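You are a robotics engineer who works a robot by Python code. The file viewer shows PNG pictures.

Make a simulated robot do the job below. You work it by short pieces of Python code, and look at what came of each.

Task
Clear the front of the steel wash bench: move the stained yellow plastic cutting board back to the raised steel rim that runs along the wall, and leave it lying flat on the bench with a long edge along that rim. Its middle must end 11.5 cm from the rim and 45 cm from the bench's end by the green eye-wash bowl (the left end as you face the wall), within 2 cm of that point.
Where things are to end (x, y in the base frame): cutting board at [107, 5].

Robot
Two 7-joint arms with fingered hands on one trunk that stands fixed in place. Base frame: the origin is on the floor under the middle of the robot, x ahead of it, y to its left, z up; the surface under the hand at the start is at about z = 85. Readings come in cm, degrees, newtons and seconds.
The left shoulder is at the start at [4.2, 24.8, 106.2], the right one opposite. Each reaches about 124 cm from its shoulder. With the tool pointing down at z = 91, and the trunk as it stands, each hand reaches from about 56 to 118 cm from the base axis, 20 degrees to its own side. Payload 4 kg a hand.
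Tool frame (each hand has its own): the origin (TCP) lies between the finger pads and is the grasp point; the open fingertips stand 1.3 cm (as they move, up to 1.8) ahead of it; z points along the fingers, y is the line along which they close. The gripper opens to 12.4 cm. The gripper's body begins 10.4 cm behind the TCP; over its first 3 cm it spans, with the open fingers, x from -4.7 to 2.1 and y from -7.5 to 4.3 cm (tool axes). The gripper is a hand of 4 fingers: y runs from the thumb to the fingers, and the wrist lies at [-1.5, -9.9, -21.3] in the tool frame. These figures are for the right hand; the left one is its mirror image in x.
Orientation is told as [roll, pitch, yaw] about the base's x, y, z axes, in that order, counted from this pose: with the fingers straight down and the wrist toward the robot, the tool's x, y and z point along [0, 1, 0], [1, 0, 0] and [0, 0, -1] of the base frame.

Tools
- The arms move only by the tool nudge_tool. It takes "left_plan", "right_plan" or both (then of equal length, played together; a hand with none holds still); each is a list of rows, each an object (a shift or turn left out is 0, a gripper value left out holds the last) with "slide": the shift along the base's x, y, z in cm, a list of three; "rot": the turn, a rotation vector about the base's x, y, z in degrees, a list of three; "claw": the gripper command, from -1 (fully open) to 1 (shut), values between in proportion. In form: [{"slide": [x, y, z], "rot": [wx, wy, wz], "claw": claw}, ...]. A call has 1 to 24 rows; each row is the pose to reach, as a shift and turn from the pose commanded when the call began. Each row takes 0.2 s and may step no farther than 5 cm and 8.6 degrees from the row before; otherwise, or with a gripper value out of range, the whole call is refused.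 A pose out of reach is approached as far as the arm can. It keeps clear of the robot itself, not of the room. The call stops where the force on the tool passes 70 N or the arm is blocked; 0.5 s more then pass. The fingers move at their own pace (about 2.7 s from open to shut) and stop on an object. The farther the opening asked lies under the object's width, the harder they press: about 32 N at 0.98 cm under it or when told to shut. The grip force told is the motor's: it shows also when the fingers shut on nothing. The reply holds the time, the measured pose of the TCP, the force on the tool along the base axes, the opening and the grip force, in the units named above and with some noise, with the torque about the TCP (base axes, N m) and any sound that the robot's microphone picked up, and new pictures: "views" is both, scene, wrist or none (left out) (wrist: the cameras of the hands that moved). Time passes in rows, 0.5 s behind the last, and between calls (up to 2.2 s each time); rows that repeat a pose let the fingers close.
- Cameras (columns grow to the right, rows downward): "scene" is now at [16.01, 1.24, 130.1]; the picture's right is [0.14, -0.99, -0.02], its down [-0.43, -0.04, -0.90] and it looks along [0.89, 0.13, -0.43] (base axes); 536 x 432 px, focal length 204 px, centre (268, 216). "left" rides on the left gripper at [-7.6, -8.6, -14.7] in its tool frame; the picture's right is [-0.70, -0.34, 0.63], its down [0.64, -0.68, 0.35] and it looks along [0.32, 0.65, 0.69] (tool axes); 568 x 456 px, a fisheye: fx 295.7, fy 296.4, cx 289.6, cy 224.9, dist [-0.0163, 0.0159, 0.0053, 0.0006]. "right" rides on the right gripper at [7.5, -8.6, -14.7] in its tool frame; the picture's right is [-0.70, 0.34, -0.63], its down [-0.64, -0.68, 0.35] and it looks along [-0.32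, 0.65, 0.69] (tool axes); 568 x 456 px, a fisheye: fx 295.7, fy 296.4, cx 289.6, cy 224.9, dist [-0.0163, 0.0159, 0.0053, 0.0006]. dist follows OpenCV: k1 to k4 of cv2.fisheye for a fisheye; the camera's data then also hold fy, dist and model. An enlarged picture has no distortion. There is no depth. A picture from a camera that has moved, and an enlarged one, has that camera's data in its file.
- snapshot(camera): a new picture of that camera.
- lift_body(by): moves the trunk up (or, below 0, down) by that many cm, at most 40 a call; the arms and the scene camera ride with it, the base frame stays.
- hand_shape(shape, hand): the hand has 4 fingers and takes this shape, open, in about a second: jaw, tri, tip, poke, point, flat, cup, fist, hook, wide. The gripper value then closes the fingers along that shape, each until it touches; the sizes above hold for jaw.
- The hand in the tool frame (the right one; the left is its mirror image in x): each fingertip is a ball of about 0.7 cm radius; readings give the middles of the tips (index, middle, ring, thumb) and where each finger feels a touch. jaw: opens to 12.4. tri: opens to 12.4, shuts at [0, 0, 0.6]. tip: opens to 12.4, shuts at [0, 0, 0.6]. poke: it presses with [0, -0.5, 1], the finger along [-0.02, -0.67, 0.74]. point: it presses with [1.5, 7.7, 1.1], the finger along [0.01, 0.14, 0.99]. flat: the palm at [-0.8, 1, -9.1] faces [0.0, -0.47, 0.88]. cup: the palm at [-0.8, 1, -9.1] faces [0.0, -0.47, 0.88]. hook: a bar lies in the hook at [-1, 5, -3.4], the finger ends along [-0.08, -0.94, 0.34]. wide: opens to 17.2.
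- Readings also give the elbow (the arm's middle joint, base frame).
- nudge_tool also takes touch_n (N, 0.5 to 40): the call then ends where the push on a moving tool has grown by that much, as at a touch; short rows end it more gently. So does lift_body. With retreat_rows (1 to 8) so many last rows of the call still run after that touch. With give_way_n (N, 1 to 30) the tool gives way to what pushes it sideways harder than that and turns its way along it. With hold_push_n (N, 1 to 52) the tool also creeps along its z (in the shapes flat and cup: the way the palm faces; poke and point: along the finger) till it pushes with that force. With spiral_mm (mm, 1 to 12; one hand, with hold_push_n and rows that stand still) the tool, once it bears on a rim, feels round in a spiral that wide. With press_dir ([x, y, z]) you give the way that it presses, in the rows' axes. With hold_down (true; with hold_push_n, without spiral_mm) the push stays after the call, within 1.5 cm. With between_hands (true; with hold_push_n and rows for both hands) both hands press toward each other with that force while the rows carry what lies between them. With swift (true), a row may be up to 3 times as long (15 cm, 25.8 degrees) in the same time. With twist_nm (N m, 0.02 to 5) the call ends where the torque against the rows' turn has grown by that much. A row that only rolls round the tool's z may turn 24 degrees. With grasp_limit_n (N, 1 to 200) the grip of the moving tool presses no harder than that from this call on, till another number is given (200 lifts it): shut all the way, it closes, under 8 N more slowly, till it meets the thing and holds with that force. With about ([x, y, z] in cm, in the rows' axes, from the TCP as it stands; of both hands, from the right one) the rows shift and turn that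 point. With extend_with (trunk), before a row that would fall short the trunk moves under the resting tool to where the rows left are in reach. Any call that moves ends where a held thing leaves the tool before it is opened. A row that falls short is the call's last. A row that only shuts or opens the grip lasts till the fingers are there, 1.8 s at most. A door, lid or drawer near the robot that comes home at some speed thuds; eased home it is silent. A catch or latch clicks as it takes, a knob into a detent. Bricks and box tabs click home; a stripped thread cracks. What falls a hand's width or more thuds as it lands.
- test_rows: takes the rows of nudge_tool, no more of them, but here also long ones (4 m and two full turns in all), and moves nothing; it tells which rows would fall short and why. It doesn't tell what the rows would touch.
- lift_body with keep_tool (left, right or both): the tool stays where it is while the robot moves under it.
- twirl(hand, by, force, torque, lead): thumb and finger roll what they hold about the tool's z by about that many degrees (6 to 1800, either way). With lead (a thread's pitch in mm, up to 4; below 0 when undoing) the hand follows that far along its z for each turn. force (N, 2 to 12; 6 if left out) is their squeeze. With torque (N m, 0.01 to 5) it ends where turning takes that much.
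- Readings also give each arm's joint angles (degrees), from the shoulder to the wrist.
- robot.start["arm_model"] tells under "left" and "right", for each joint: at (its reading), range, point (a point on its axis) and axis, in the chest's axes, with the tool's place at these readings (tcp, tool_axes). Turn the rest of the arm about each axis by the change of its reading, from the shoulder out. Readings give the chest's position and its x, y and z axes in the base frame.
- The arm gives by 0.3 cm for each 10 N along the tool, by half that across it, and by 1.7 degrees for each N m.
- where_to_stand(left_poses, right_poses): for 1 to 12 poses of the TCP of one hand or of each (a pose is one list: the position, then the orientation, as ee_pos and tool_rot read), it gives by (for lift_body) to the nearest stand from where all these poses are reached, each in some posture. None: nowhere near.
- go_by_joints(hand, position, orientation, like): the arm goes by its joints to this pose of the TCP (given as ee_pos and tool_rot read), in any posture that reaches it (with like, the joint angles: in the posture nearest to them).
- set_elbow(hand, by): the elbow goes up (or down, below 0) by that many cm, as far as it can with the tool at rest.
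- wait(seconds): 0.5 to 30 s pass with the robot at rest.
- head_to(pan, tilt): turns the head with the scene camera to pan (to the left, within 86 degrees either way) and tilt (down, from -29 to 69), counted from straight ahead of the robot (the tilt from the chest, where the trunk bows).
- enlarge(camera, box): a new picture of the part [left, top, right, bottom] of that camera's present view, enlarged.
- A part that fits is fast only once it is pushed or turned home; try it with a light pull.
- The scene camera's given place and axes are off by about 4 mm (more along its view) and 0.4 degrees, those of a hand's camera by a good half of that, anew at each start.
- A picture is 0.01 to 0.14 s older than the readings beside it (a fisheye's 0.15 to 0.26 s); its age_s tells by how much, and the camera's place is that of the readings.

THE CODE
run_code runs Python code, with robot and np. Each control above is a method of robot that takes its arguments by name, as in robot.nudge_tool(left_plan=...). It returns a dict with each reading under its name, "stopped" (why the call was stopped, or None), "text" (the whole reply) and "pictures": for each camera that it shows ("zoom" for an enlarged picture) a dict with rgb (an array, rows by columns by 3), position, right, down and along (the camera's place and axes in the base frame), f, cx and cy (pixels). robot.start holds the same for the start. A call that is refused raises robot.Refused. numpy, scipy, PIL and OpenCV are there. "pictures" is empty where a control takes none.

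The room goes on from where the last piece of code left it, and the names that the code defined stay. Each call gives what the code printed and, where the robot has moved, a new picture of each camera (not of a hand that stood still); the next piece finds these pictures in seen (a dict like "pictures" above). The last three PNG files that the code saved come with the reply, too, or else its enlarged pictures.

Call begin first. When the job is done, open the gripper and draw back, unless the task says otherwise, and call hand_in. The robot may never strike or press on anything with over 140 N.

Request:
begin()

```text
The code runs in /workdir/runs/start0.
clock: 0.0
left_ee_pos: [68.01, 27.83, 103.22]
left_tool_rot: [0.0, 0.1, 0.0]
left_force: [-0.6, -0.2, -0.4]
left_ft_torque: [0.01, 0.0, 0.02]
left_grip_width: 12.34
left_grasp_force: 0.1
left_shape: jaw
left_fingertips: [[-0.82, 6.8, 0.45], [0.9, 6.93, 0.51], [2.64, 7.0, -0.02], [-0.01, -6.91, 0.16]]
left_joint angles: [71.5, 42.9, -29.2, 119.5, 54.2, -113.0, 44.6]
left_elbow: [40.49, 58.79, 91.08]
right_ee_pos: [55.95, -29.84, 109.83]
right_tool_rot: [0.0, 0.0, 0.0]
right_force: [0.7, -0.5, 0.9]
right_ft_torque: [0.05, 0.05, -0.01]
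right_grip_width: 12.39
right_grasp_force: 0.0
right_shape: jaw
right_fingertips: [[0.8, 6.87, 0.51], [-0.94, 6.91, 0.51], [-2.61, 6.96, 0.04], [-0.08, -6.92, 0.04]]
right_joint angles: [81.5, 54.2, -30.8, 130.3, 73.3, -115.5, 56.5]
right_elbow: [35.4, -66.13, 99.51]
trunk travel left (down, up): [-22.5, 25.3]
chest position: [0.67, -0.1, 106.66]
chest axes: [[0.9874, 0.0001, -0.1579], [0.0, 1.0, 0.0004], [0.1579, -0.0004, 0.9874]]
head pan, tilt: [7.9, 16.5]
at 0 s; pictures: scene, right, left
```

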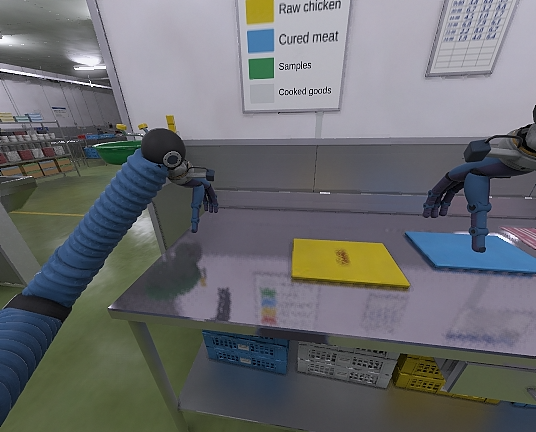

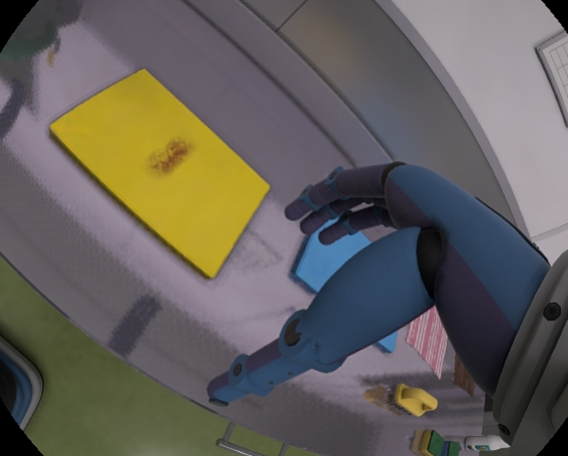

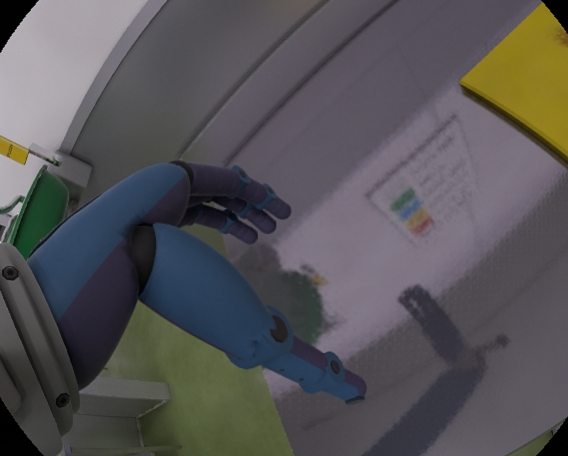

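```python
import pickle
from PIL import Image
print(robot.start.keys())
for k,p in robot.start['pictures'].items():
    print(k,{a:b for a,b in p.items() if a!='rgb'})
z1=robot.enlarge(camera='scene',box=[270,210,430,310])
z2=robot.enlarge(camera='scene',box=[90,150,330,340])
z3=robot.enlarge(camera='scene',box=[330,150,536,320])
for z in (z1,z2,z3):
    print({a:b for a,b in z['pictures']['zoom'].items() if a!='rgb'}, z['pictures']['zoom']['rgb'].shape)
```

```text
dict_keys(['stopped', 'text', 'clock', 'left_ee_pos', 'left_tool_rot', 'left_force', 'left_ft_torque', 'left_grip_width', 'left_grasp_force', 'left_shape', 'left_fingertips', 'left_joint angles', 'left_elbow', 'right_ee_pos', 'right_tool_rot', 'right_force', 'right_ft_torque', 'right_grip_width', 'right_grasp_force', 'right_shape', 'right_fingertips', 'right_joint angles', 'right_elbow', 'trunk travel left (down, up)', 'chest position', 'chest axes', 'head pan, tilt', 'pictures', 'arm_model'])
scene {'position': array([ 16.01,   1.24, 130.1 ]), 'right': array([ 0.135 , -0.9906, -0.022 ]), 'down': array([-0.4285, -0.0384, -0.9027]), 'along': array([ 0.8934,  0.1312, -0.4297]), 'f': 203.8, 'cx': 268.0, 'cy': 216.0, 'age_s': 0.043}
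right {'position': array([ 47.19, -22.38, 124.68]), 'right': array([ 0.3389, -0.6962,  0.6328]), 'down': array([-0.6829, -0.6446, -0.3435]), 'along': array([ 0.6471, -0.3158, -0.6939]), 'f': 295.7, 'cx': 289.6, 'cy': 224.9, 'fy': 296.4, 'dist': array([-0.0163,  0.0159,  0.0053,  0.0006]), 'model': 'fisheye', 'age_s': 0.237}
left {'position': array([ 59.46,  20.27, 118.  ]), 'right': array([-0.3371, -0.6961, -0.6339]), 'down': array([-0.6823,  0.6446, -0.3449]), 'along': array([ 0.6487,  0.3163, -0.6922]), 'f': 295.7, 'cx': 289.6, 'cy': 224.9, 'fy': 296.4, 'dist': array([-0.0163,  0.0159,  0.0053,  0.0006]), 'model': 'fisheye', 'age_s': 0.177}
{'position': array([ 16.01,   1.24, 130.1 ]), 'right': array([ 0.135 , -0.9906, -0.022 ]), 'down': array([-0.4285, -0.0384, -0.9027]), 'along': array([ 0.8934,  0.1312, -0.4297]), 'f': 682.6, 'cx': -6.7, 'cy': 68.6, 'age_s': 0.043} (432, 536, 3)
{'position': array([ 16.01,   1.24, 130.1 ]), 'right': array([ 0.135 , -0.9906, -0.022 ]), 'down': array([-0.4285, -0.0384, -0.9027]), 'along': array([ 0.8934,  0.1312, -0.4297]), 'f': 455.1, 'cx': 397.5, 'cy': 151.2, 'age_s': 0.043} (432, 536, 3)
{'position': array([ 16.01,   1.24, 130.1 ]), 'right': array([ 0.135 , -0.9906, -0.022 ]), 'down': array([-0.4285, -0.0384, -0.9027]), 'along': array([ 0.8934,  0.1312, -0.4297]), 'f': 517.8, 'cx': -145.0, 'cy': 167.7, 'age_s': 0.043} (432, 536, 3)
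at 0 s; pictures: 002_zoom.png, 003_zoom.png, 004_zoom.png
```

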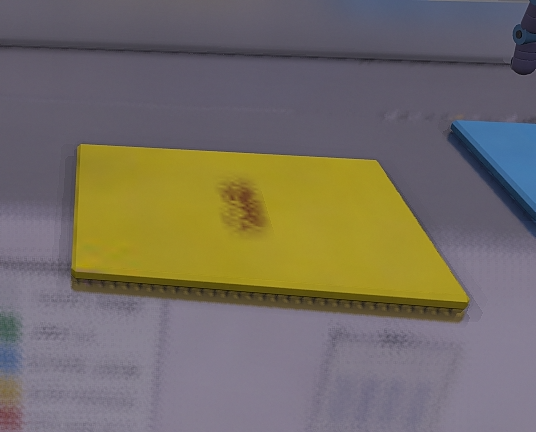

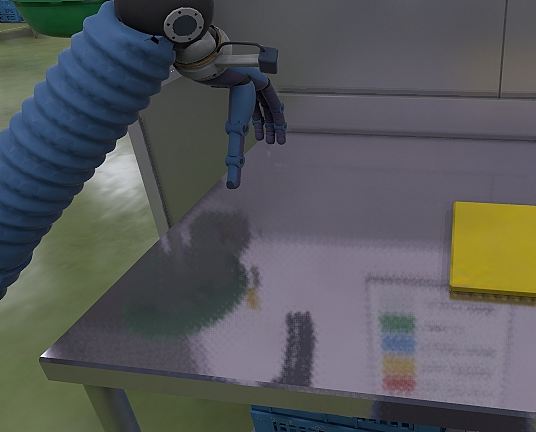

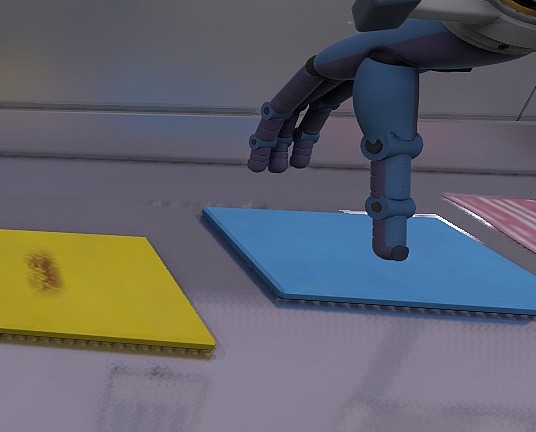

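```python
import cv2
def ray(p,u,v):
    if p.get('model')=='fisheye':
        K=np.array([[p['f'],0,p['cx']],[0,p['fy'],p['cy']],[0,0,1.]])
        x,y=cv2.fisheye.undistortPoints(np.array([[[u,v]]],float),K,np.array(p['dist'],float))[0,0]
    else:
        x=(u-p['cx'])/p['f']; y=(v-p['cy'])/p['f']
    d=np.array(p['right'])*x+np.array(p['down'])*y+np.array(p['along'])
    return np.array(p['position'],float),d/np.linalg.norm(d)
def onz(p,u,v,z):
    o,d=ray(p,u,v); return o+d*(z-o[2])/d[2]
def proj(p,P):
    q=np.array(P,float)-p['position']; c=np.array([q@p['right'],q@p['down'],q@p['along']])
    if p.get('model')=='fisheye':
        K=np.array([[p['f'],0,p['cx']],[0,p['fy'],p['cy']],[0,0,1.]])
        return cv2.fisheye.distortPoints(np.array([[c[:2]/c[2]]]),K,np.array(p['dist'],float))[0,0]
    return np.array([p['cx']+p['f']*c[0]/c[2],p['cy']+p['f']*c[1]/c[2]])
def tri(rs):
    A=np.zeros((3,3));b=np.zeros(3)
    for o,d in rs:
        M=np.eye(3)-np.outer(d,d);A+=M;b+=M@o
    P=np.linalg.solve(A,b)
    return P,[round(float(np.linalg.norm(np.cross(P-o,d))),2) for o,d in rs]
np.set_printoptions(precision=2,suppress=True)
Z1,Z2,Z3=[z['pictures']['zoom'] for z in (z1,z2,z3)]
R0=robot.start['pictures']['right'];L0=robot.start['pictures']['left']
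for n,a,b in [('FL',(79,144),(143,69)),('FR',(377,160),(270,187)),('NR',(468,301),(213,277)),('NL',(73,270),(50,128))]:
    print(n,tri([ray(Z1,*a),ray(R0,*b)]),onz(Z1,*a,86.3),onz(R0,*b,86.3))
print('rim base',onz(Z1,0,46,85),onz(Z1,500,63,85),onz(Z2,290,133,85),onz(Z3,500,175,85))
print('bench corner',onz(Z2,41,358,85),onz(Z2,160,241,85),onz(Z2,255,145,85),onz(Z2,500,408,85))
print('blue',[onz(Z3,*a,86.3) for a in [(204,208),(282,292),(438,216)]])
im=Image.fromarray(R0['rgb']).resize((1136,912),Image.BICUBIC);im.save('r0.png')
```

```text
FL (array([87.15,  1.37, 86.04]), [0.18, 0.18]) [87.04  1.45 86.3 ] [86.67  1.05 86.3 ]
FR (array([ 87.39, -32.7 ,  85.86]), [0.23, 0.23]) [ 86.96 -32.28  86.3 ] [ 86.71 -32.71  86.3 ]
NR (array([ 65.48, -32.58,  85.73]), [0.21, 0.21]) [ 64.99 -31.99  86.3 ] [ 65.09 -32.59  86.3 ]
NL (array([65.59,  1.34, 85.55]), [0.28, 0.28]) [65.08  1.5  86.3 ] [65.02  0.63 86.3 ]
rim base [118.48  15.08  85.  ] [118.54 -60.85  85.  ] [118.04  43.82  85.  ] [ 117.33 -104.67   85.  ]
bench corner [48.52 50.02 85.  ] [71.85 49.69 85.  ] [110.16  49.79  85.  ] [48.59 -4.19 85.  ]
blue [array([ 96.93, -44.66,  86.3 ]), array([ 75.45, -44.56,  86.3 ]), array([ 97.76, -79.07,  86.3 ])]
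at 0 s; pictures: r0.png
```

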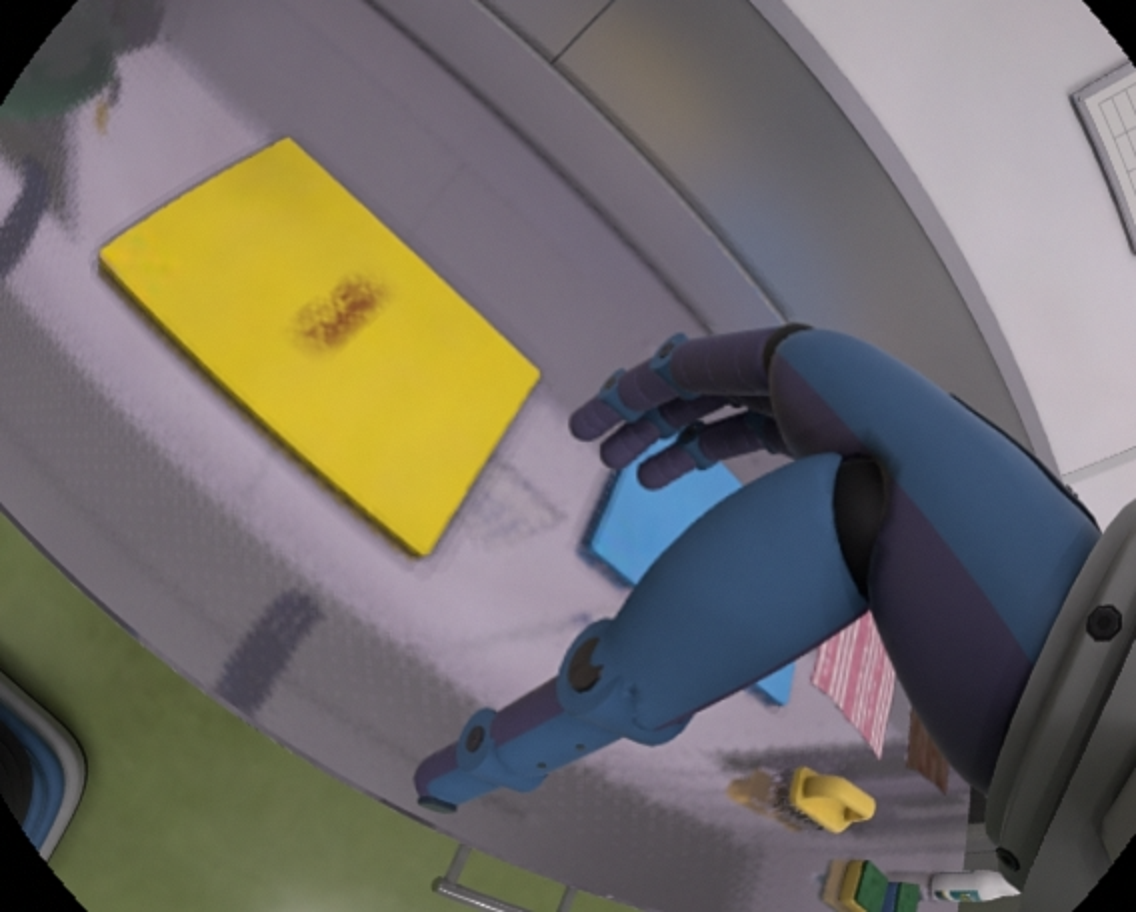

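```python
from scipy.spatial.transform import Rotation as Rot
B=np.array([[0,1,0],[1,0,0],[0,0,-1.]]).T
last=robot.start
def Rof(rpy): return Rot.from_euler('xyz',rpy,degrees=True)
def tips(r,h='right'):
    return np.array(r[h+'_ee_pos'])+(Rof(r[h+'_tool_rot']).as_matrix()@B@np.array(r[h+'_fingertips']).T).T
def rows_to(h,pos,rpy=None,step=3.,astep=6.,claw=None,hold=0):
    p0=np.array(last[h+'_ee_pos']);d=np.array(pos,float)-p0
    rv=np.zeros(3) if rpy is None else (Rof(rpy)*Rof(last[h+'_tool_rot']).inv()).as_rotvec(degrees=True)
    n=int(max(1,np.ceil(np.linalg.norm(d)/step),np.ceil(np.linalg.norm(rv)/astep)))
    rows=[{'slide':(d*i/n).tolist(),'rot':(rv*i/n).tolist()} for i in range(1,n+1)]
    if claw is not None:
        for q in rows:q['claw']=claw
    return rows+[rows[-1]]*hold
def show(r,h):
    print('stopped',r['stopped'],'pos',r[h+'_ee_pos'],'rot',r[h+'_tool_rot'],'F',r[h+'_force'],'T',r[h+'_ft_torque'],'elbow',r[h+'_elbow'])
def goto(h,pos,rpy=None,step=3.,astep=6.,claw=None,hold=0,**kw):
    global last
    last=robot.nudge_tool(**{h+'_plan':rows_to(h,pos,rpy,step,astep,claw,hold)},**kw);show(last,h);return last
def rel(h,d,n,rv=(0,0,0),hold=0,**kw):
    global last
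    rows=[{'slide':(np.array(d,float)*i/n).tolist(),'rot':(np.array(rv,float)*i/n).tolist()} for i in range(1,n+1)]
    last=robot.nudge_tool(**{h+'_plan':rows+[rows[-1]]*hold},**kw);show(last,h);return last
p0=np.array(last['right_ee_pos'])
T=lambda p,rv:{'slide':(np.array(p)-p0).tolist(),'rot':list(rv)}
print(robot.test_rows(right_plan=[T([76.2,-37.5,92],[0,-1.8,-3.5]),T([76.2,-37.5,86.2],[0,-1.8,-3.5]),T([76.2,-13,86.2],[0,-1.8,-3.5]),T([76.2,-15,95],[0,-1.8,-3.5]),T([61,5,95],[0,0,87]),T([61,5,86.2],[0,0,87]),T([95,5,86.2],[0,0,87])])['text'])
r=goto('right',[76.2,-37.5,92],[0,-1.8,-3.5],step=2.5)
print(r['text']);print(tips(r))
```

```text
every row is in reach
right fingertips at the last pose, as now bent (base frame): [[94.3, 12.0, 86.0], [96.0, 11.9, 86.0], [97.7, 11.9, 86.5], [94.4, -1.9, 86.4]]
stopped None pos [75.93, -37.49, 92.37] rot [-0.1, -1.6, -3.2] F [0.7, 0.7, -0.1] T [-0.03, 0.02, 0.0] elbow [31.42, -67.91, 95.54]
clock: 3.7
left_ee_pos: [68.01, 27.82, 103.24]
left_tool_rot: [0.1, 0.1, 0.0]
left_force: [0.3, 0.8, -0.1]
left_ft_torque: [0.03, 0.0, -0.03]
left_grip_width: 12.34
left_grasp_force: 0.1
left_shape: jaw
left_fingertips: [[-0.82, 6.8, 0.45], [0.9, 6.93, 0.51], [2.64, 7.0, -0.02], [-0.01, -6.91, 0.16]]
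left_joint angles: [71.7, 42.8, -29.2, 119.4, 54.3, -113.2, 44.6]
left_elbow: [40.83, 58.87, 90.97]
right_ee_pos: [75.93, -37.49, 92.37]
right_tool_rot: [-0.1, -1.6, -3.2]
right_force: [0.7, 0.7, -0.1]
right_ft_torque: [-0.03, 0.02, 0.0]
right_grip_width: 12.39
right_grasp_force: 0.0
right_shape: jaw
right_fingertips: [[0.8, 6.87, 0.51], [-0.94, 6.91, 0.51], [-2.61, 6.96, 0.04], [-0.08, -6.92, 0.04]]
right_joint angles: [73.1, 59.0, -47.8, 111.3, 55.7, -85.9, 44.8]
right_elbow: [31.42, -67.91, 95.54]
right joints allow a turn about the tool's z of: [130.0, -210.0]
trunk travel left (down, up): [-22.5, 25.3]
chest position: [0.8, -0.04, 106.51]
chest axes: [[0.9872, 0.0001, -0.1595], [0.0, 1.0, 0.0007], [0.1595, -0.0007, 0.9872]]
head pan, tilt: [7.9, 16.5]
[[ 82.85 -37.08  92.05]
 [ 82.79 -38.82  92.05]
 [ 82.73 -40.48  92.53]
 [ 69.02 -37.18  92.14]]
at 4 s; pictures: scene, right
```

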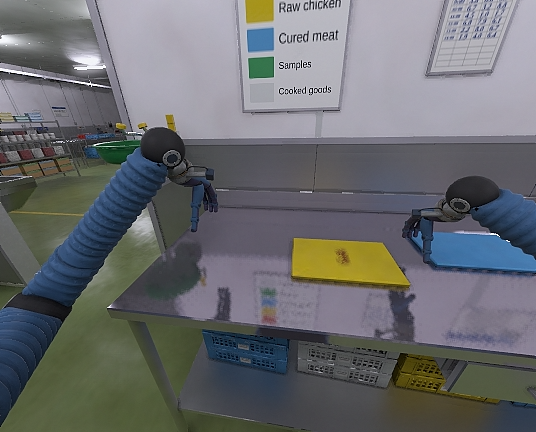

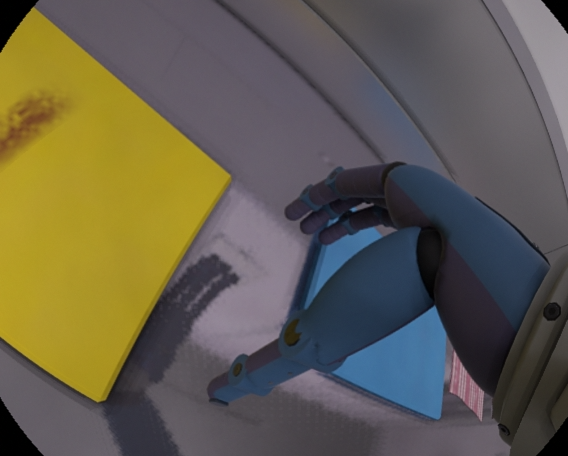

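```python
R1=seen['right']
print(onz(R1,231,176,86.2),onz(R1,100,401,86.2))
print(tri([ray(R0,270,187),ray(R1,231,176)]))
r=goto('right',[76.2,-37.0,88],[0,-1.8,-3.5],step=1.5,touch_n=5)
r=rel('right',[0,0,-3],15,touch_n=3)
print(r['text']);print(tips(r))
```

```text
[ 87.13 -32.53  86.2 ] [ 65.02 -32.49  86.2 ]
(array([ 85.88, -32.42,  87.29]), [0.15, 0.15])
stopped None pos [76.21, -36.99, 87.82] rot [0.0, -2.0, -3.9] F [-0.3, -0.1, -0.5] T [0.01, 0.0, 0.0] elbow [30.87, -68.1, 93.84]
stopped stopped in row 11 (right hand): the force on the tool changed by as much as was asked; the commanded pose now lies on the row's line, as far along as the tool got pos [76.27, -36.88, 85.96] rot [0.0, -1.9, -3.8] F [0.7, 0.2, 2.2] T [0.0, 0.06, 0.01] elbow [30.35, -67.94, 93.11]
clock: 8.6
left_ee_pos: [68.02, 27.82, 103.22]
left_tool_rot: [0.1, 0.1, 0.0]
left_force: [0.5, -0.2, -1.2]
left_ft_torque: [0.02, 0.03, 0.04]
left_grip_width: 12.34
left_grasp_force: 0.1
left_shape: jaw
left_fingertips: [[-0.82, 6.8, 0.45], [0.9, 6.93, 0.51], [2.64, 7.0, -0.02], [-0.01, -6.91, 0.16]]
left_joint angles: [71.5, 42.9, -29.2, 119.5, 54.2, -113.0, 44.6]
left_elbow: [40.88, 59.01, 91.15]
right_ee_pos: [76.27, -36.88, 85.96]
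right_tool_rot: [0.0, -1.9, -3.8]
right_force: [0.7, 0.2, 2.2]
right_ft_torque: [0.0, 0.06, 0.01]
right_grip_width: 12.37
right_grasp_force: 0.1
right_shape: jaw
right_fingertips: [[0.8, 6.87, 0.51], [-0.94, 6.91, 0.51], [-2.61, 6.96, 0.04], [-0.08, -6.92, 0.04]]
right_touch: [-, -, -, [0.0, -7.01, 0.82]]
right_joint angles: [68.2, 59.1, -49.6, 111.9, 51.2, -81.2, 47.2]
right_elbow: [30.35, -67.94, 93.11]
right joints allow a turn about the tool's z of: [120.0, -210.0]
trunk travel left (down, up): [-22.5, 25.2]
chest position: [0.73, -0.1, 106.72]
chest axes: [[0.9875, 0.0001, -0.1577], [0.0, 1.0, 0.0007], [0.1577, -0.0007, 0.9875]]
head pan, tilt: [7.9, 16.5]
stopped in row 11 (right hand): the force on the tool changed by as much as was asked; the commanded pose now lies on the row's line, as far along as the tool got
[[ 83.19 -36.54  85.68]
 [ 83.12 -38.28  85.68]
 [ 83.04 -39.95  86.15]
 [ 69.37 -36.5   85.69]]
at 9 s; pictures: scene, right
```

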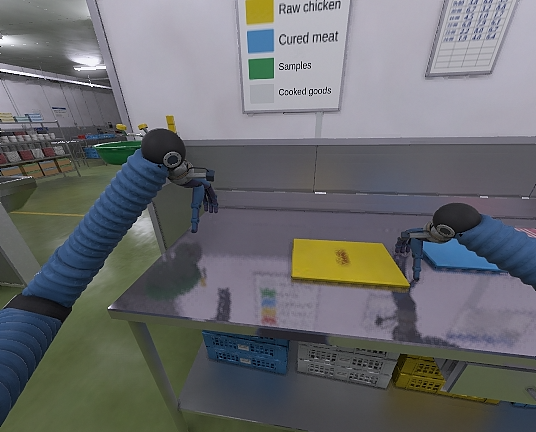

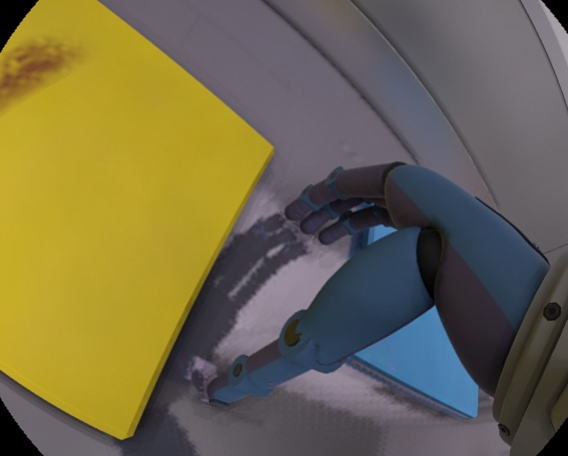

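```python
r=goto('right',[76.2,-36.5,86.2],[0,-1.8,-3.6],step=0.5)
r=goto('right',[76.2,-27,86.2],[0,-1.8,-3.6],step=0.6,touch_n=15)
print(r.get('right_touch'));print(tips(r))
```

```text
stopped None pos [76.18, -36.57, 86.21] rot [0.1, -2.1, -3.9] F [0.4, 0.3, 0.1] T [0.02, 0.03, 0.04] elbow [30.78, -67.92, 93.31]
stopped None pos [76.24, -27.02, 86.46] rot [-0.1, -1.4, -3.4] F [0.6, -3.9, 0.0] T [0.03, 0.0, -0.05] elbow [36.69, -62.78, 91.67]
[[1.42, 6.94, 0.05], None, None, [0.64, -7.0, -0.34]]
[[ 83.16 -26.63  86.12]
 [ 83.09 -28.37  86.12]
 [ 83.03 -30.04  86.59]
 [ 69.17 -26.59  86.3 ]]
at 14 s; pictures: scene, right
```

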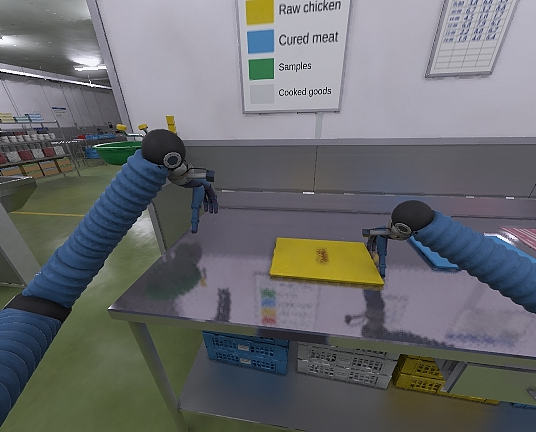

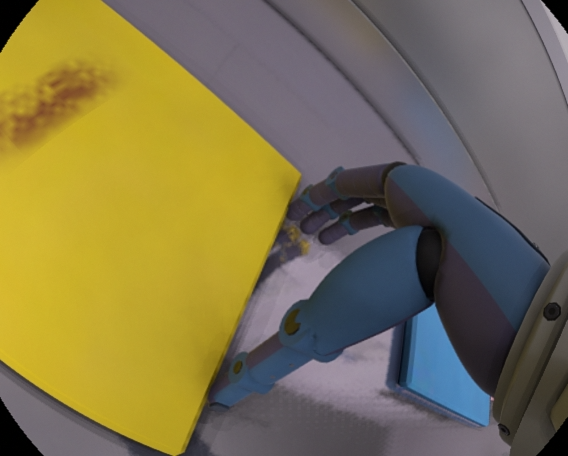

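```python
r=rel('right',[0,13.6,0],22,touch_n=15)
print(r.get('right_touch'));print(tips(r))
z=robot.enlarge(camera='scene',box=[200,195,370,305]);Za=z['pictures']['zoom']
```

```text
stopped stopped in row 18 (right hand): the arm was blocked (forearm on something outside); the commanded pose is now the measured one pos [75.24, -17.27, 86.07] rot [-0.4, -1.4, -3.8] F [0.8, -1.7, 2.1] T [-0.04, -0.22, -0.02] elbow [42.13, -57.1, 89.87]
[[1.35, 7.02, -0.08], [-0.89, 7.13, 1.35], None, [0.71, -6.77, -0.68]]
[[ 82.24 -16.98  85.84]
 [ 82.19 -18.7   85.74]
 [ 82.01 -20.34  86.22]
 [ 68.16 -16.87  86.02]]
at 21 s; hardest press of base, trunk or arm so far: 66 N; pictures: scene, right, 015_zoom.png
```

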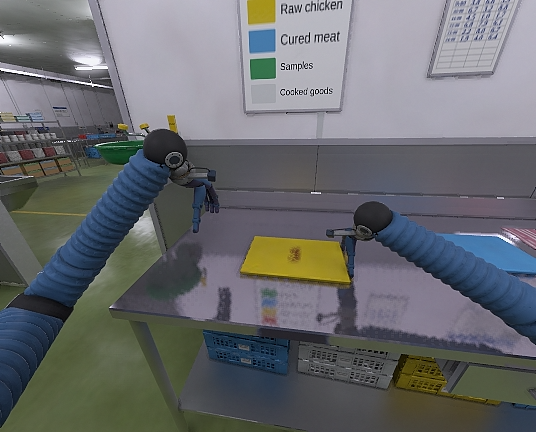

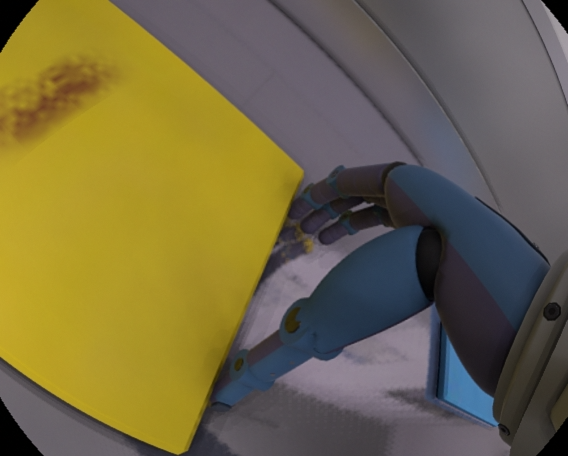

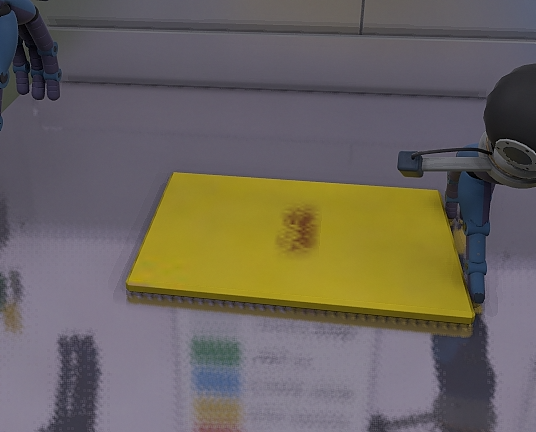

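```python
print(r['text'])
r=rel('right',[0,-1.5,4],6)
last=r=robot.set_elbow(hand='right',by=15);show(r,'right');print(r['text'])
```

```text
clock: 21.1
left_ee_pos: [68.14, 27.96, 102.9]
left_tool_rot: [-0.1, 0.2, 0.0]
left_force: [1.0, 0.3, -0.5]
left_ft_torque: [-0.01, -0.04, -0.03]
left_grip_width: 12.34
left_grasp_force: 0.0
left_shape: jaw
left_fingertips: [[-0.82, 6.8, 0.45], [0.9, 6.93, 0.51], [2.64, 7.0, -0.02], [-0.01, -6.91, 0.16]]
left_joint angles: [71.5, 42.6, -29.5, 119.2, 54.0, -113.0, 44.6]
left_elbow: [40.54, 58.89, 90.85]
right_ee_pos: [75.24, -17.27, 86.07]
right_tool_rot: [-0.4, -1.4, -3.8]
right_force: [0.8, -1.7, 2.1]
right_ft_torque: [-0.04, -0.22, -0.02]
right_grip_width: 10.62
right_grasp_force: 0.1
right_shape: jaw
right_fingertips: [[0.76, 6.96, 0.39], [-0.96, 7.02, 0.51], [-2.61, 6.96, 0.04], [-0.07, -7.09, -0.12]]
right_touch: [[1.35, 7.02, -0.08], [-0.89, 7.13, 1.35], -, [0.71, -6.77, -0.68]]
right_joint angles: [72.7, 41.7, -55.5, 114.5, 42.5, -95.0, 59.7]
right_elbow: [42.13, -57.1, 89.87]
right joints allow a turn about the tool's z of: [110.0, -230.0]
the right forearm leant on something, up to 72 N
trunk travel left (down, up): [-22.5, 25.3]
chest position: [0.66, 0.29, 106.53]
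chest axes: [[0.9876, 0.0019, -0.1569], [-0.0021, 1.0, -0.0015], [0.1569, 0.0018, 0.9876]]
head pan, tilt: [7.9, 16.5]
hardest press of base, trunk or arm so far: 66 N
stops so far: 1
stopped in row 18 (right hand): the arm was blocked (forearm on something outside); the commanded pose is now the measured one
stopped None pos [75.22, -18.98, 90.0] rot [-0.2, -1.4, -3.8] F [0.4, 0.9, 0.3] T [-0.01, 0.01, -0.02] elbow [41.9, -57.59, 91.9]
stopped None pos [75.2, -18.99, 90.0] rot [-0.2, -1.4, -3.8] F [0.5, -0.4, 0.4] T [0.0, -0.01, 0.0] elbow [40.72, -61.5, 106.98]
clock: 25.8
left_ee_pos: [68.13, 27.76, 103.1]
left_tool_rot: [0.0, 0.1, 0.0]
left_force: [0.8, -0.8, -0.3]
left_ft_torque: [-0.01, -0.01, 0.0]
left_grip_width: 12.34
left_grasp_force: 0.0
left_shape: jaw
left_fingertips: [[-0.82, 6.8, 0.45], [0.9, 6.93, 0.51], [2.64, 7.0, -0.02], [-0.01, -6.91, 0.16]]
left_joint angles: [71.4, 42.8, -29.3, 119.5, 54.1, -113.1, 44.7]
left_elbow: [40.63, 58.88, 90.97]
right_ee_pos: [75.2, -18.99, 90.0]
right_tool_rot: [-0.2, -1.4, -3.8]
right_force: [0.5, -0.4, 0.4]
right_ft_torque: [0.0, -0.01, 0.0]
right_grip_width: 11.98
right_grasp_force: 0.0
right_shape: jaw
right_fingertips: [[0.74, 6.88, 0.56], [-0.91, 6.91, 0.53], [-2.61, 6.96, 0.04], [0.01, -7.0, 0.16]]
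right_joint angles: [99.5, 49.1, -84.5, 114.4, 56.7, -81.6, 70.2]
right_elbow: [40.72, -61.5, 106.98]
trunk travel left (down, up): [-22.5, 25.3]
chest position: [0.74, 0.03, 106.62]
chest axes: [[0.9875, -0.0001, -0.1576], [0.0001, 1.0, -0.0001], [0.1576, 0.0001, 0.9875]]
head pan, tilt: [7.9, 16.5]
hardest press of base, trunk or arm so far: 66 N
stops so far: 1
at 26 s; hardest press of base, trunk or arm so far: 66 N; pictures: scene, right
```

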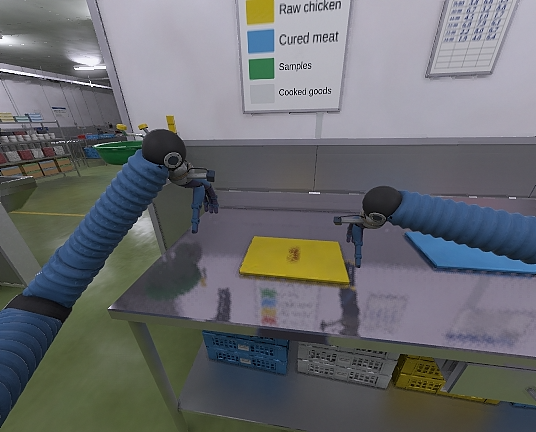

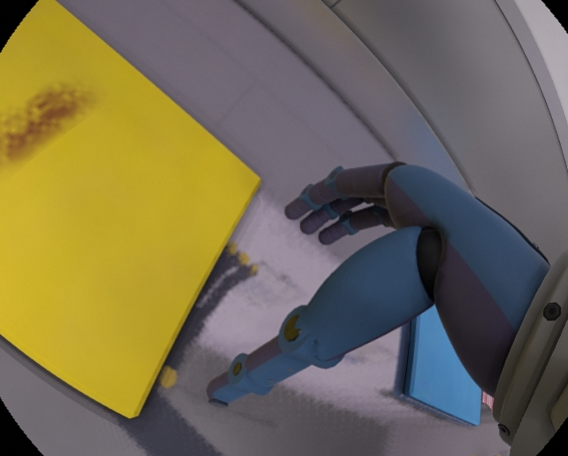

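```python
R2=seen['right']
print('right cam',onz(R2,261,179,86.4),onz(R2,132,417,86.4))
last=r=robot.lift_body(by=12,keep_tool='right');show(r,'right');show(r,'left');print(r['chest position'],r['chest axes'],r['right_joint angles'],r['right_fingertips'])
r=robot.head_to(pan=2,tilt=30)
def corners(p,z=86.4,save=None):
    hsv=cv2.cvtColor(np.ascontiguousarray(p['rgb']),cv2.COLOR_RGB2HSV)
    m=((hsv[...,0]>20)&(hsv[...,0]<35)&(hsv[...,1]>170)&(hsv[...,2]>135)).astype(np.uint8)
    n,lab,st,_=cv2.connectedComponentsWithStats(m);k=1+np.argmax(st[1:,4])
    c=max(cv2.findContours((lab==k).astype(np.uint8),cv2.RETR_EXTERNAL,cv2.CHAIN_APPROX_NONE)[0],key=len)[:,0]
    P=np.array([onz(p,u,v,z)[:2] for u,v in c],np.float32)
    rect=cv2.minAreaRect(P)
    if save:
        im=p['rgb'].copy();im[c[:,1],c[:,0]]=[255,0,0];Image.fromarray(im).save(save)
    return rect,cv2.boxPoints(rect)
def zoomon(P,half=70):
    s=robot.snapshot(camera='scene')['pictures']['scene'];u,v=proj(s,P)
    return robot.enlarge(camera='scene',box=[int(u-half),int(v-half*.8),int(u+half),int(v+half*.8)])['pictures']['zoom']
Zb=zoomon([76,1,86]);print(corners(Zb,save='m.png'))
```

```text
right cam [ 85.94 -16.21  86.4 ] [ 64.53 -15.63  86.4 ]
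stopped None pos [75.1, -19.1, 89.93] rot [-0.2, -1.3, -3.8] F [0.8, -0.6, -0.5] T [0.0, 0.0, -0.01] elbow [39.51, -60.62, 115.3]
stopped None pos [68.2, 27.79, 115.04] rot [0.0, 0.1, 0.0] F [-0.6, 0.5, -0.5] T [-0.01, 0.0, 0.01] elbow [39.03, 56.85, 102.17]
[-1.56, 0.12, 118.73] [[0.9988, 0.0, -0.0487], [0.0, 1.0, -0.0001], [0.0487, 0.0001, 0.9988]] [87.3, 47.9, -91.8, 110.9, 47.7, -72.9, 74.1] [[0.74, 6.88, 0.56], [-0.91, 6.91, 0.53], [-2.61, 6.96, 0.04], [0.01, -7.0, 0.16]]
(((75.72027587890625, 1.2501583099365234), (33.66728210449219, 21.817115783691406), 88.62933349609375), array([[ 64.41, -15.32],
       [ 86.22, -15.84],
       [ 87.03,  17.82],
       [ 65.22,  18.34]], dtype=float32))
at 29 s; hardest press of base, trunk or arm so far: 66 N; pictures: scene, left, m.png
```

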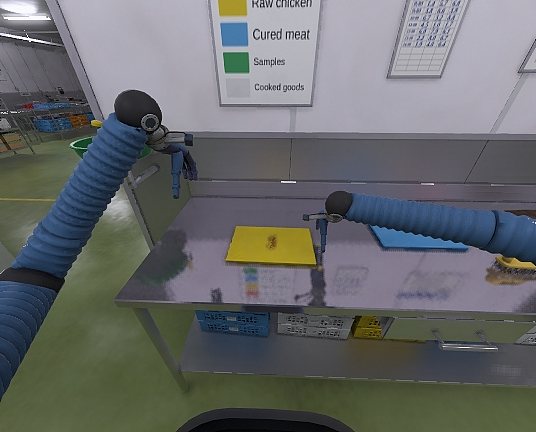

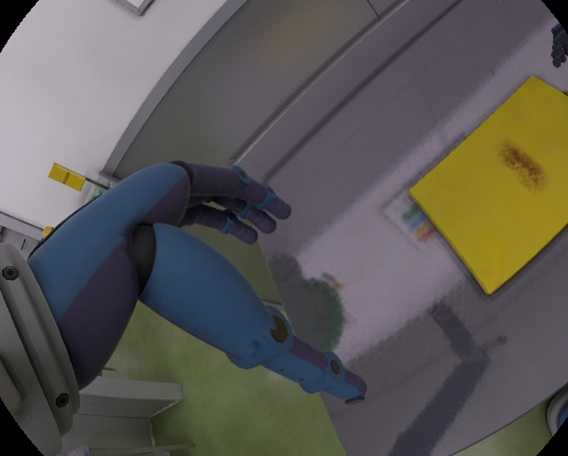

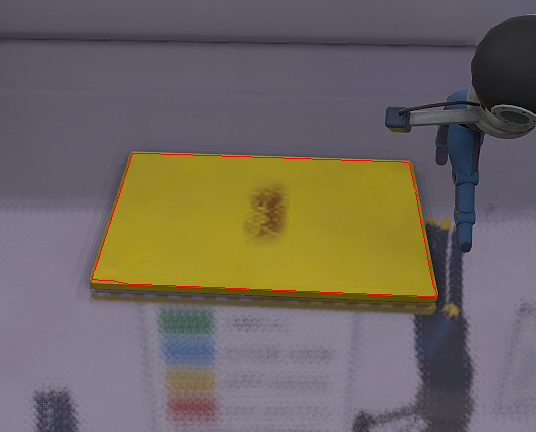

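```python
r=goto('right',[75.6,-19,86.3],[0,-1.8,-3.4],step=0.6,touch_n=5,claw=-1)
assert r['stopped'] is None and r['right_elbow'][2]>100
r=goto('right',[75.6,-13.05,86.3],[0,-1.8,-3.4],step=0.5,touch_n=15)
print(r.get('right_touch'));print(tips(r))
r=rel('right',[0,-2,0],4)
r=rel('right',[0,-1,9],6)
Zb=zoomon([76,5,86]);print(corners(Zb,save='m.png'))
```

```text
stopped None pos [75.73, -19.09, 86.36] rot [-0.2, -1.8, -3.8] F [-0.6, -0.1, 0.6] T [-0.02, 0.01, -0.02] elbow [39.67, -60.3, 113.4]
stopped None pos [75.53, -12.84, 86.37] rot [0.2, -2.1, -3.2] F [-1.2, -3.0, 0.6] T [0.03, -0.07, -0.07] elbow [42.8, -56.92, 113.17]
[[1.4, 6.91, 0.14], None, None, [0.68, -7.16, -0.27]]
[[ 82.47 -12.4   86.01]
 [ 82.39 -14.13  86.09]
 [ 82.33 -15.83  86.58]
 [ 68.25 -12.4   86.18]]
stopped None pos [75.54, -15.01, 86.29] rot [0.2, -2.1, -3.2] F [0.2, -0.3, 0.8] T [-0.02, 0.01, -0.01] elbow [41.39, -58.12, 112.89]
stopped None pos [75.41, -16.0, 95.42] rot [0.2, -2.1, -3.2] F [-0.6, -0.7, -0.4] T [-0.02, -0.02, 0.02] elbow [41.17, -59.17, 117.44]
(((75.38579559326172, 5.575927734375), (33.65608596801758, 21.815065383911133), 89.24175262451172), array([[ 64.26, -11.11],
       [ 86.07, -11.39],
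       [ 86.52,  22.26],
       [ 64.7 ,  22.55]], dtype=float32))
at 38 s; hardest press of base, trunk or arm so far: 66 N; pictures: scene, right, m.png
```

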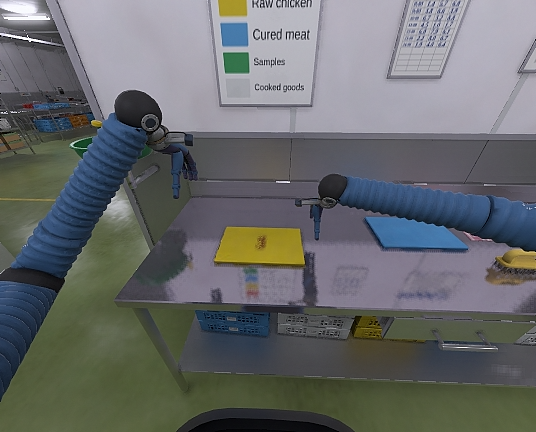

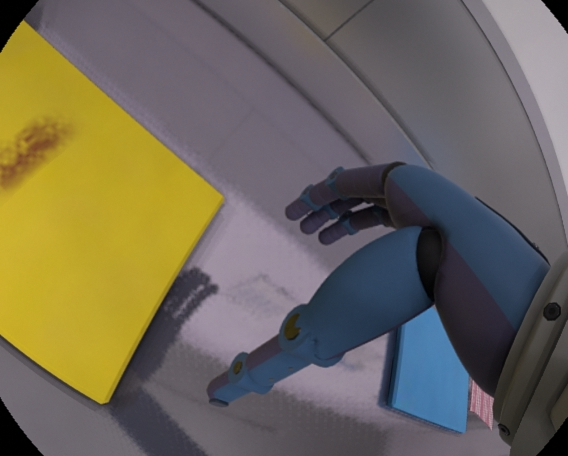

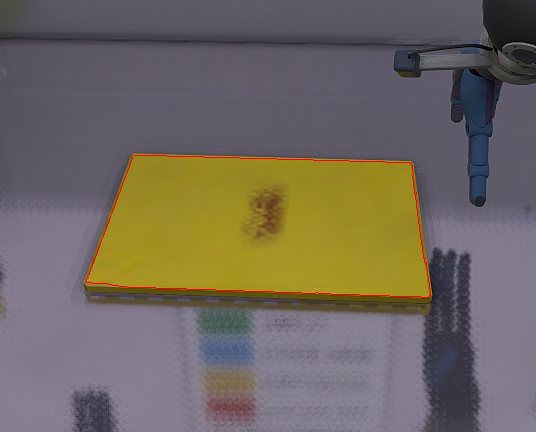

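```python
def TT(h,pos,rpy):
    return {'slide':(np.array(pos,float)-np.array(last[h+'_ee_pos'])).tolist(),'rot':(Rof(rpy)*Rof(last[h+'_tool_rot']).inv()).as_rotvec(degrees=True).tolist()}
ori=(Rot.from_euler('z',-90,degrees=True)*Rof([0,-1.8,-3.5])).as_euler('xyz',degrees=True);print(ori)
print(robot.test_rows(right_plan=[TT('right',p,ori) for p in ([60,4,96],[60,5,86.3],[75,5,86.3],[85,5,86.3],[96,5,86.3],[92,5,98])])['text'])
print(last['right_joint angles'],last['text'])
for k,v in robot.start['arm_model']['right'].items(): print(k,v)
```

```text
[ -0.   -1.8 -93.5]
right hand would fall short: row 5, 6 (row 5: the arm is stretched; short by 2.2 cm and 0.0 degrees; another posture of the arm reaches the last pose; with extend_with the robot looks for a place from which the rows are in reach)
right fingertips at the last pose, as now bent (base frame): [[92.5, -1.9, 97.7], [90.8, -1.8, 97.7], [89.1, -1.7, 98.2], [92.5, 12.0, 97.7]]
[90.1, 45.3, -89.3, 110.8, 50.8, -76.2, 73.5] clock: 37.5
left_ee_pos: [68.13, 27.81, 115.08]
left_tool_rot: [0.0, 0.1, 0.0]
left_force: [0.4, -0.5, 0.5]
left_ft_torque: [0.0, -0.01, -0.02]
left_grip_width: 12.34
left_grasp_force: 0.1
left_shape: jaw
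left_fingertips: [[-0.82, 6.8, 0.45], [0.9, 6.93, 0.51], [2.64, 7.0, -0.02], [-0.01, -6.91, 0.16]]
left_joint angles: [63.9, 40.2, -27.9, 116.8, 50.7, -113.1, 41.5]
left_elbow: [39.21, 56.94, 101.99]
right_ee_pos: [75.41, -16.0, 95.42]
right_tool_rot: [0.2, -2.1, -3.2]
right_force: [-0.6, -0.7, -0.4]
right_ft_torque: [-0.02, -0.02, 0.02]
right_grip_width: 11.82
right_grasp_force: 0.2
right_shape: jaw
right_fingertips: [[0.78, 6.83, 0.45], [-0.91, 6.91, 0.53], [-2.61, 6.96, 0.04], [-0.02, -6.83, 0.21]]
right_joint angles: [90.1, 45.3, -89.3, 110.8, 50.8, -76.2, 73.5]
right_elbow: [41.17, -59.17, 117.44]
right joints allow a turn about the tool's z of: [110.0, -230.0]
trunk travel left (down, up): [-34.5, 13.3]
chest position: [-1.33, 0.11, 118.76]
chest axes: [[0.9988, 0.0, -0.0485], [0.0, 1.0, -0.0002], [0.0485, 0.0002, 0.9988]]
head pan, tilt: [2.0, 30.0]
hardest press of base, trunk or arm so far: 66 N
stops so far: 1
at [81.48, 54.21, -30.81, 130.26, 73.26, -115.47, 56.47]
range [[-66.0, 170.0], [-23.0, 147.0], [-147.0, 147.0], [2.0, 144.0], [-164.0, 164.0], [-115.0, 115.0], [-172.0, 172.0]]
point [[3.44, -16.23, 0.14], [3.44, -24.76, 0.15], [12.46, -37.42, -1.15], [35.48, -65.85, -1.3], [38.88, -55.84, 10.42], [39.98, -31.26, 31.87], [43.96, -31.27, 28.07]]
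axis [[-0.0001, -1.0, 0.0004], [-0.1433, -0.0004, -0.9897], [0.5787, -0.8113, -0.0835], [-0.6162, -0.5019, 0.607], [0.0338, 0.7531, 0.6571], [0.5761, -0.5519, 0.6029], [0.7228, -0.0005, -0.6911]]
slides [False, False, False, False, False, False, False]
tcp [53.2, -29.78, 12.43]
tool_axes [[0.0, 1.0, -0.0007], [0.9869, 0.0002, 0.1614], [0.1614, -0.0007, -0.9869]]
at 38 s; hardest press of base, trunk or arm so far: 66 N; pictures: scene
```

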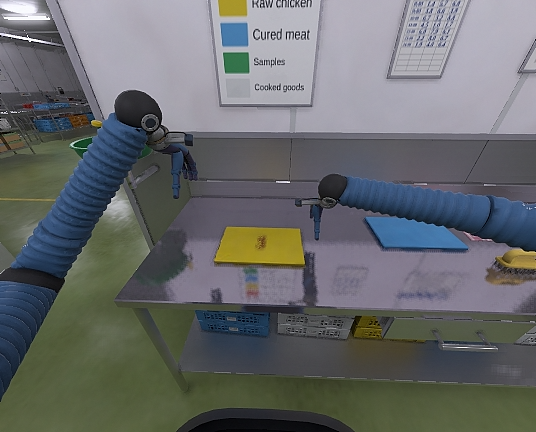

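```python
xs=[(55,94),(55,86.5),(70,86.5),(89,86.5),(85,98)]
t=robot.test_rows(right_plan=[TT('right',[x,-7.2,z],[0,0,0]) for x,z in xs],left_plan=[TT('left',[x,17.8,z],[0,0,0]) for x,z in xs])['text'];print(t)
def both(pl,pr,rl=(0,0,0),rr=(0,0,0),n=12,**kw):
    global last
    a=TT('left',pl,rl);b=TT('right',pr,rr)
    mk=lambda q:[{'slide':(np.array(q['slide'])*i/n).tolist(),'rot':(np.array(q['rot'])*i/n).tolist()} for i in range(1,n+1)]
    last=robot.nudge_tool(left_plan=mk(a),right_plan=mk(b),**kw);show(last,'left');show(last,'right');return last
if 'fall short' not in t:
    last=r=robot.set_elbow(hand='left',by=15);show(r,'left')
    r=both([55,17.8,94],[55,-7.2,94],n=16)
    print(r['left_joint angles'],r['right_joint angles'])
```

```text
every row is in reach
left fingertips at the last pose, as now bent (base frame): [[91.8, 17.0, 97.7], [91.8, 18.7, 97.7], [91.9, 20.4, 98.2], [78.0, 17.8, 98.1]]
right fingertips at the last pose, as now bent (base frame): [[92.0, -6.3, 97.5], [92.0, -8.0, 97.5], [92.1, -9.7, 97.9], [78.2, -7.1, 97.9]]
stopped None pos [68.14, 27.9, 115.05] rot [0.1, 0.2, 0.0] F [0.1, -0.1, -0.5] T [-0.03, 0.0, 0.01] elbow [33.91, 65.82, 116.99]
stopped None pos [54.77, 17.87, 94.44] rot [0.0, 0.1, 0.0] F [0.1, -0.2, 1.0] T [0.0, 0.04, -0.03] elbow [32.88, 65.33, 107.7]
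stopped None pos [54.94, -7.1, 94.12] rot [-0.1, 0.1, 0.1] F [0.0, 0.3, 0.1] T [0.0, 0.03, 0.0] elbow [42.98, -56.59, 115.95]
[70.1, 54.7, -69.5, 137.8, 46.3, -92.6, 75.7] [88.5, 41.9, -90.3, 134.3, 48.8, -91.4, 91.8]
at 44 s; hardest press of base, trunk or arm so far: 66 N; pictures: scene, right, left
```

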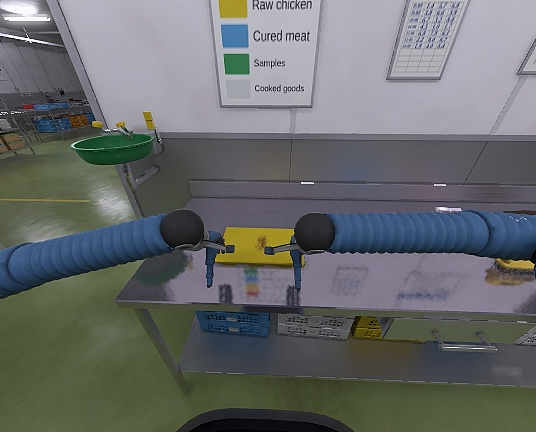

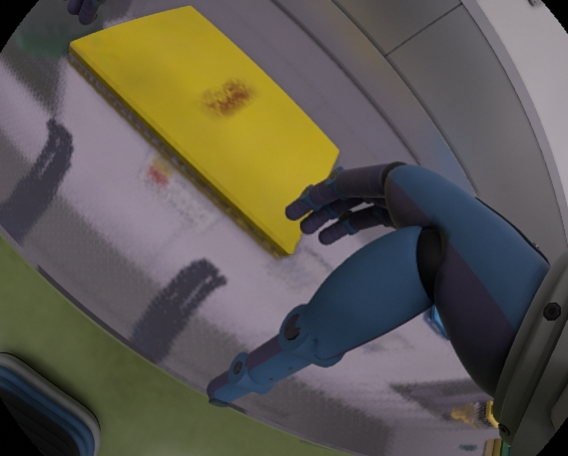

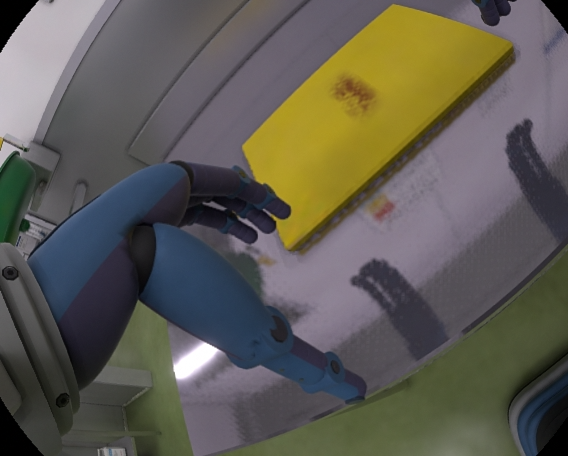

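```python
Rr,Ll=seen['right'],seen['left']
print('NR',onz(Rr,291,251,86.45),onz(Ll,513,44,86.45),'NL',onz(Rr,69,45,86.45),onz(Ll,288,247,86.45))
print('FR',onz(Rr,339,151,86.45),onz(Ll,394,5,86.45),'FL',onz(Rr,190,6,86.45),onz(Ll,242,147,86.45))
last=robot.wait(seconds=0.5);show(last,'left');show(last,'right')
last=r=robot.set_elbow(hand='left',by=7);show(r,'left')
r=both([55,17.8,88],[55,-7.2,88],n=10,touch_n=5)
last=robot.wait(seconds=0.5)
r=both([55,17.8,86.5],[55,-7.2,86.5],n=6,touch_n=4)
print(tips(r,'left'),tips(r,'right'))
```

```text
NR [ 64.46 -11.15  86.45] [ 64.53 -11.59  86.45] NL [64.41 21.67 86.45] [65.08 21.95 86.45]
FR [ 85.82 -11.59  86.45] [ 86.31 -11.75  86.45] FL [86.31 21.69 86.45] [86.87 22.04 86.45]
stopped None pos [54.77, 17.87, 94.42] rot [0.0, 0.1, 0.0] F [-0.4, -0.6, 0.4] T [-0.03, -0.02, -0.04] elbow [32.88, 65.33, 107.7]
stopped None pos [54.94, -7.11, 94.11] rot [-0.1, 0.1, 0.1] F [-0.2, 0.3, 0.8] T [0.03, -0.01, 0.0] elbow [42.98, -56.59, 115.95]
stopped None pos [54.95, 17.86, 94.32] rot [0.0, 0.1, 0.0] F [0.2, 0.6, 0.0] T [0.01, 0.01, 0.01] elbow [33.25, 66.14, 114.05]
stopped None pos [54.94, 17.71, 87.94] rot [0.0, -0.2, 0.0] F [0.8, -0.4, -0.5] T [0.02, 0.03, -0.01] elbow [33.02, 65.6, 110.94]
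stopped None pos [54.69, -7.2, 88.05] rot [-0.1, 0.1, 0.1] F [0.2, 0.6, -0.1] T [0.0, 0.02, -0.03] elbow [42.58, -56.8, 113.04]
stopped None pos [55.02, 17.83, 86.46] rot [0.0, -0.2, 0.0] F [-0.7, 0.9, -0.1] T [0.02, 0.01, 0.03] elbow [33.05, 65.76, 110.27]
stopped None pos [55.34, -7.26, 86.49] rot [0.3, -0.3, -0.4] F [0.0, -0.4, 0.6] T [-0.01, 0.04, -0.03] elbow [42.65, -56.94, 111.84]
[[61.82 17.01 86.03]
 [61.95 18.73 85.97]
 [62.02 20.47 86.5 ]
 [48.11 17.82 86.28]] [[62.18 -6.53 86.08]
 [62.25 -8.22 85.99]
 [62.28 -9.92 86.47]
 [48.51 -7.23 86.24]]
at 50 s; hardest press of base, trunk or arm so far: 66 N; pictures: scene, right, left
```

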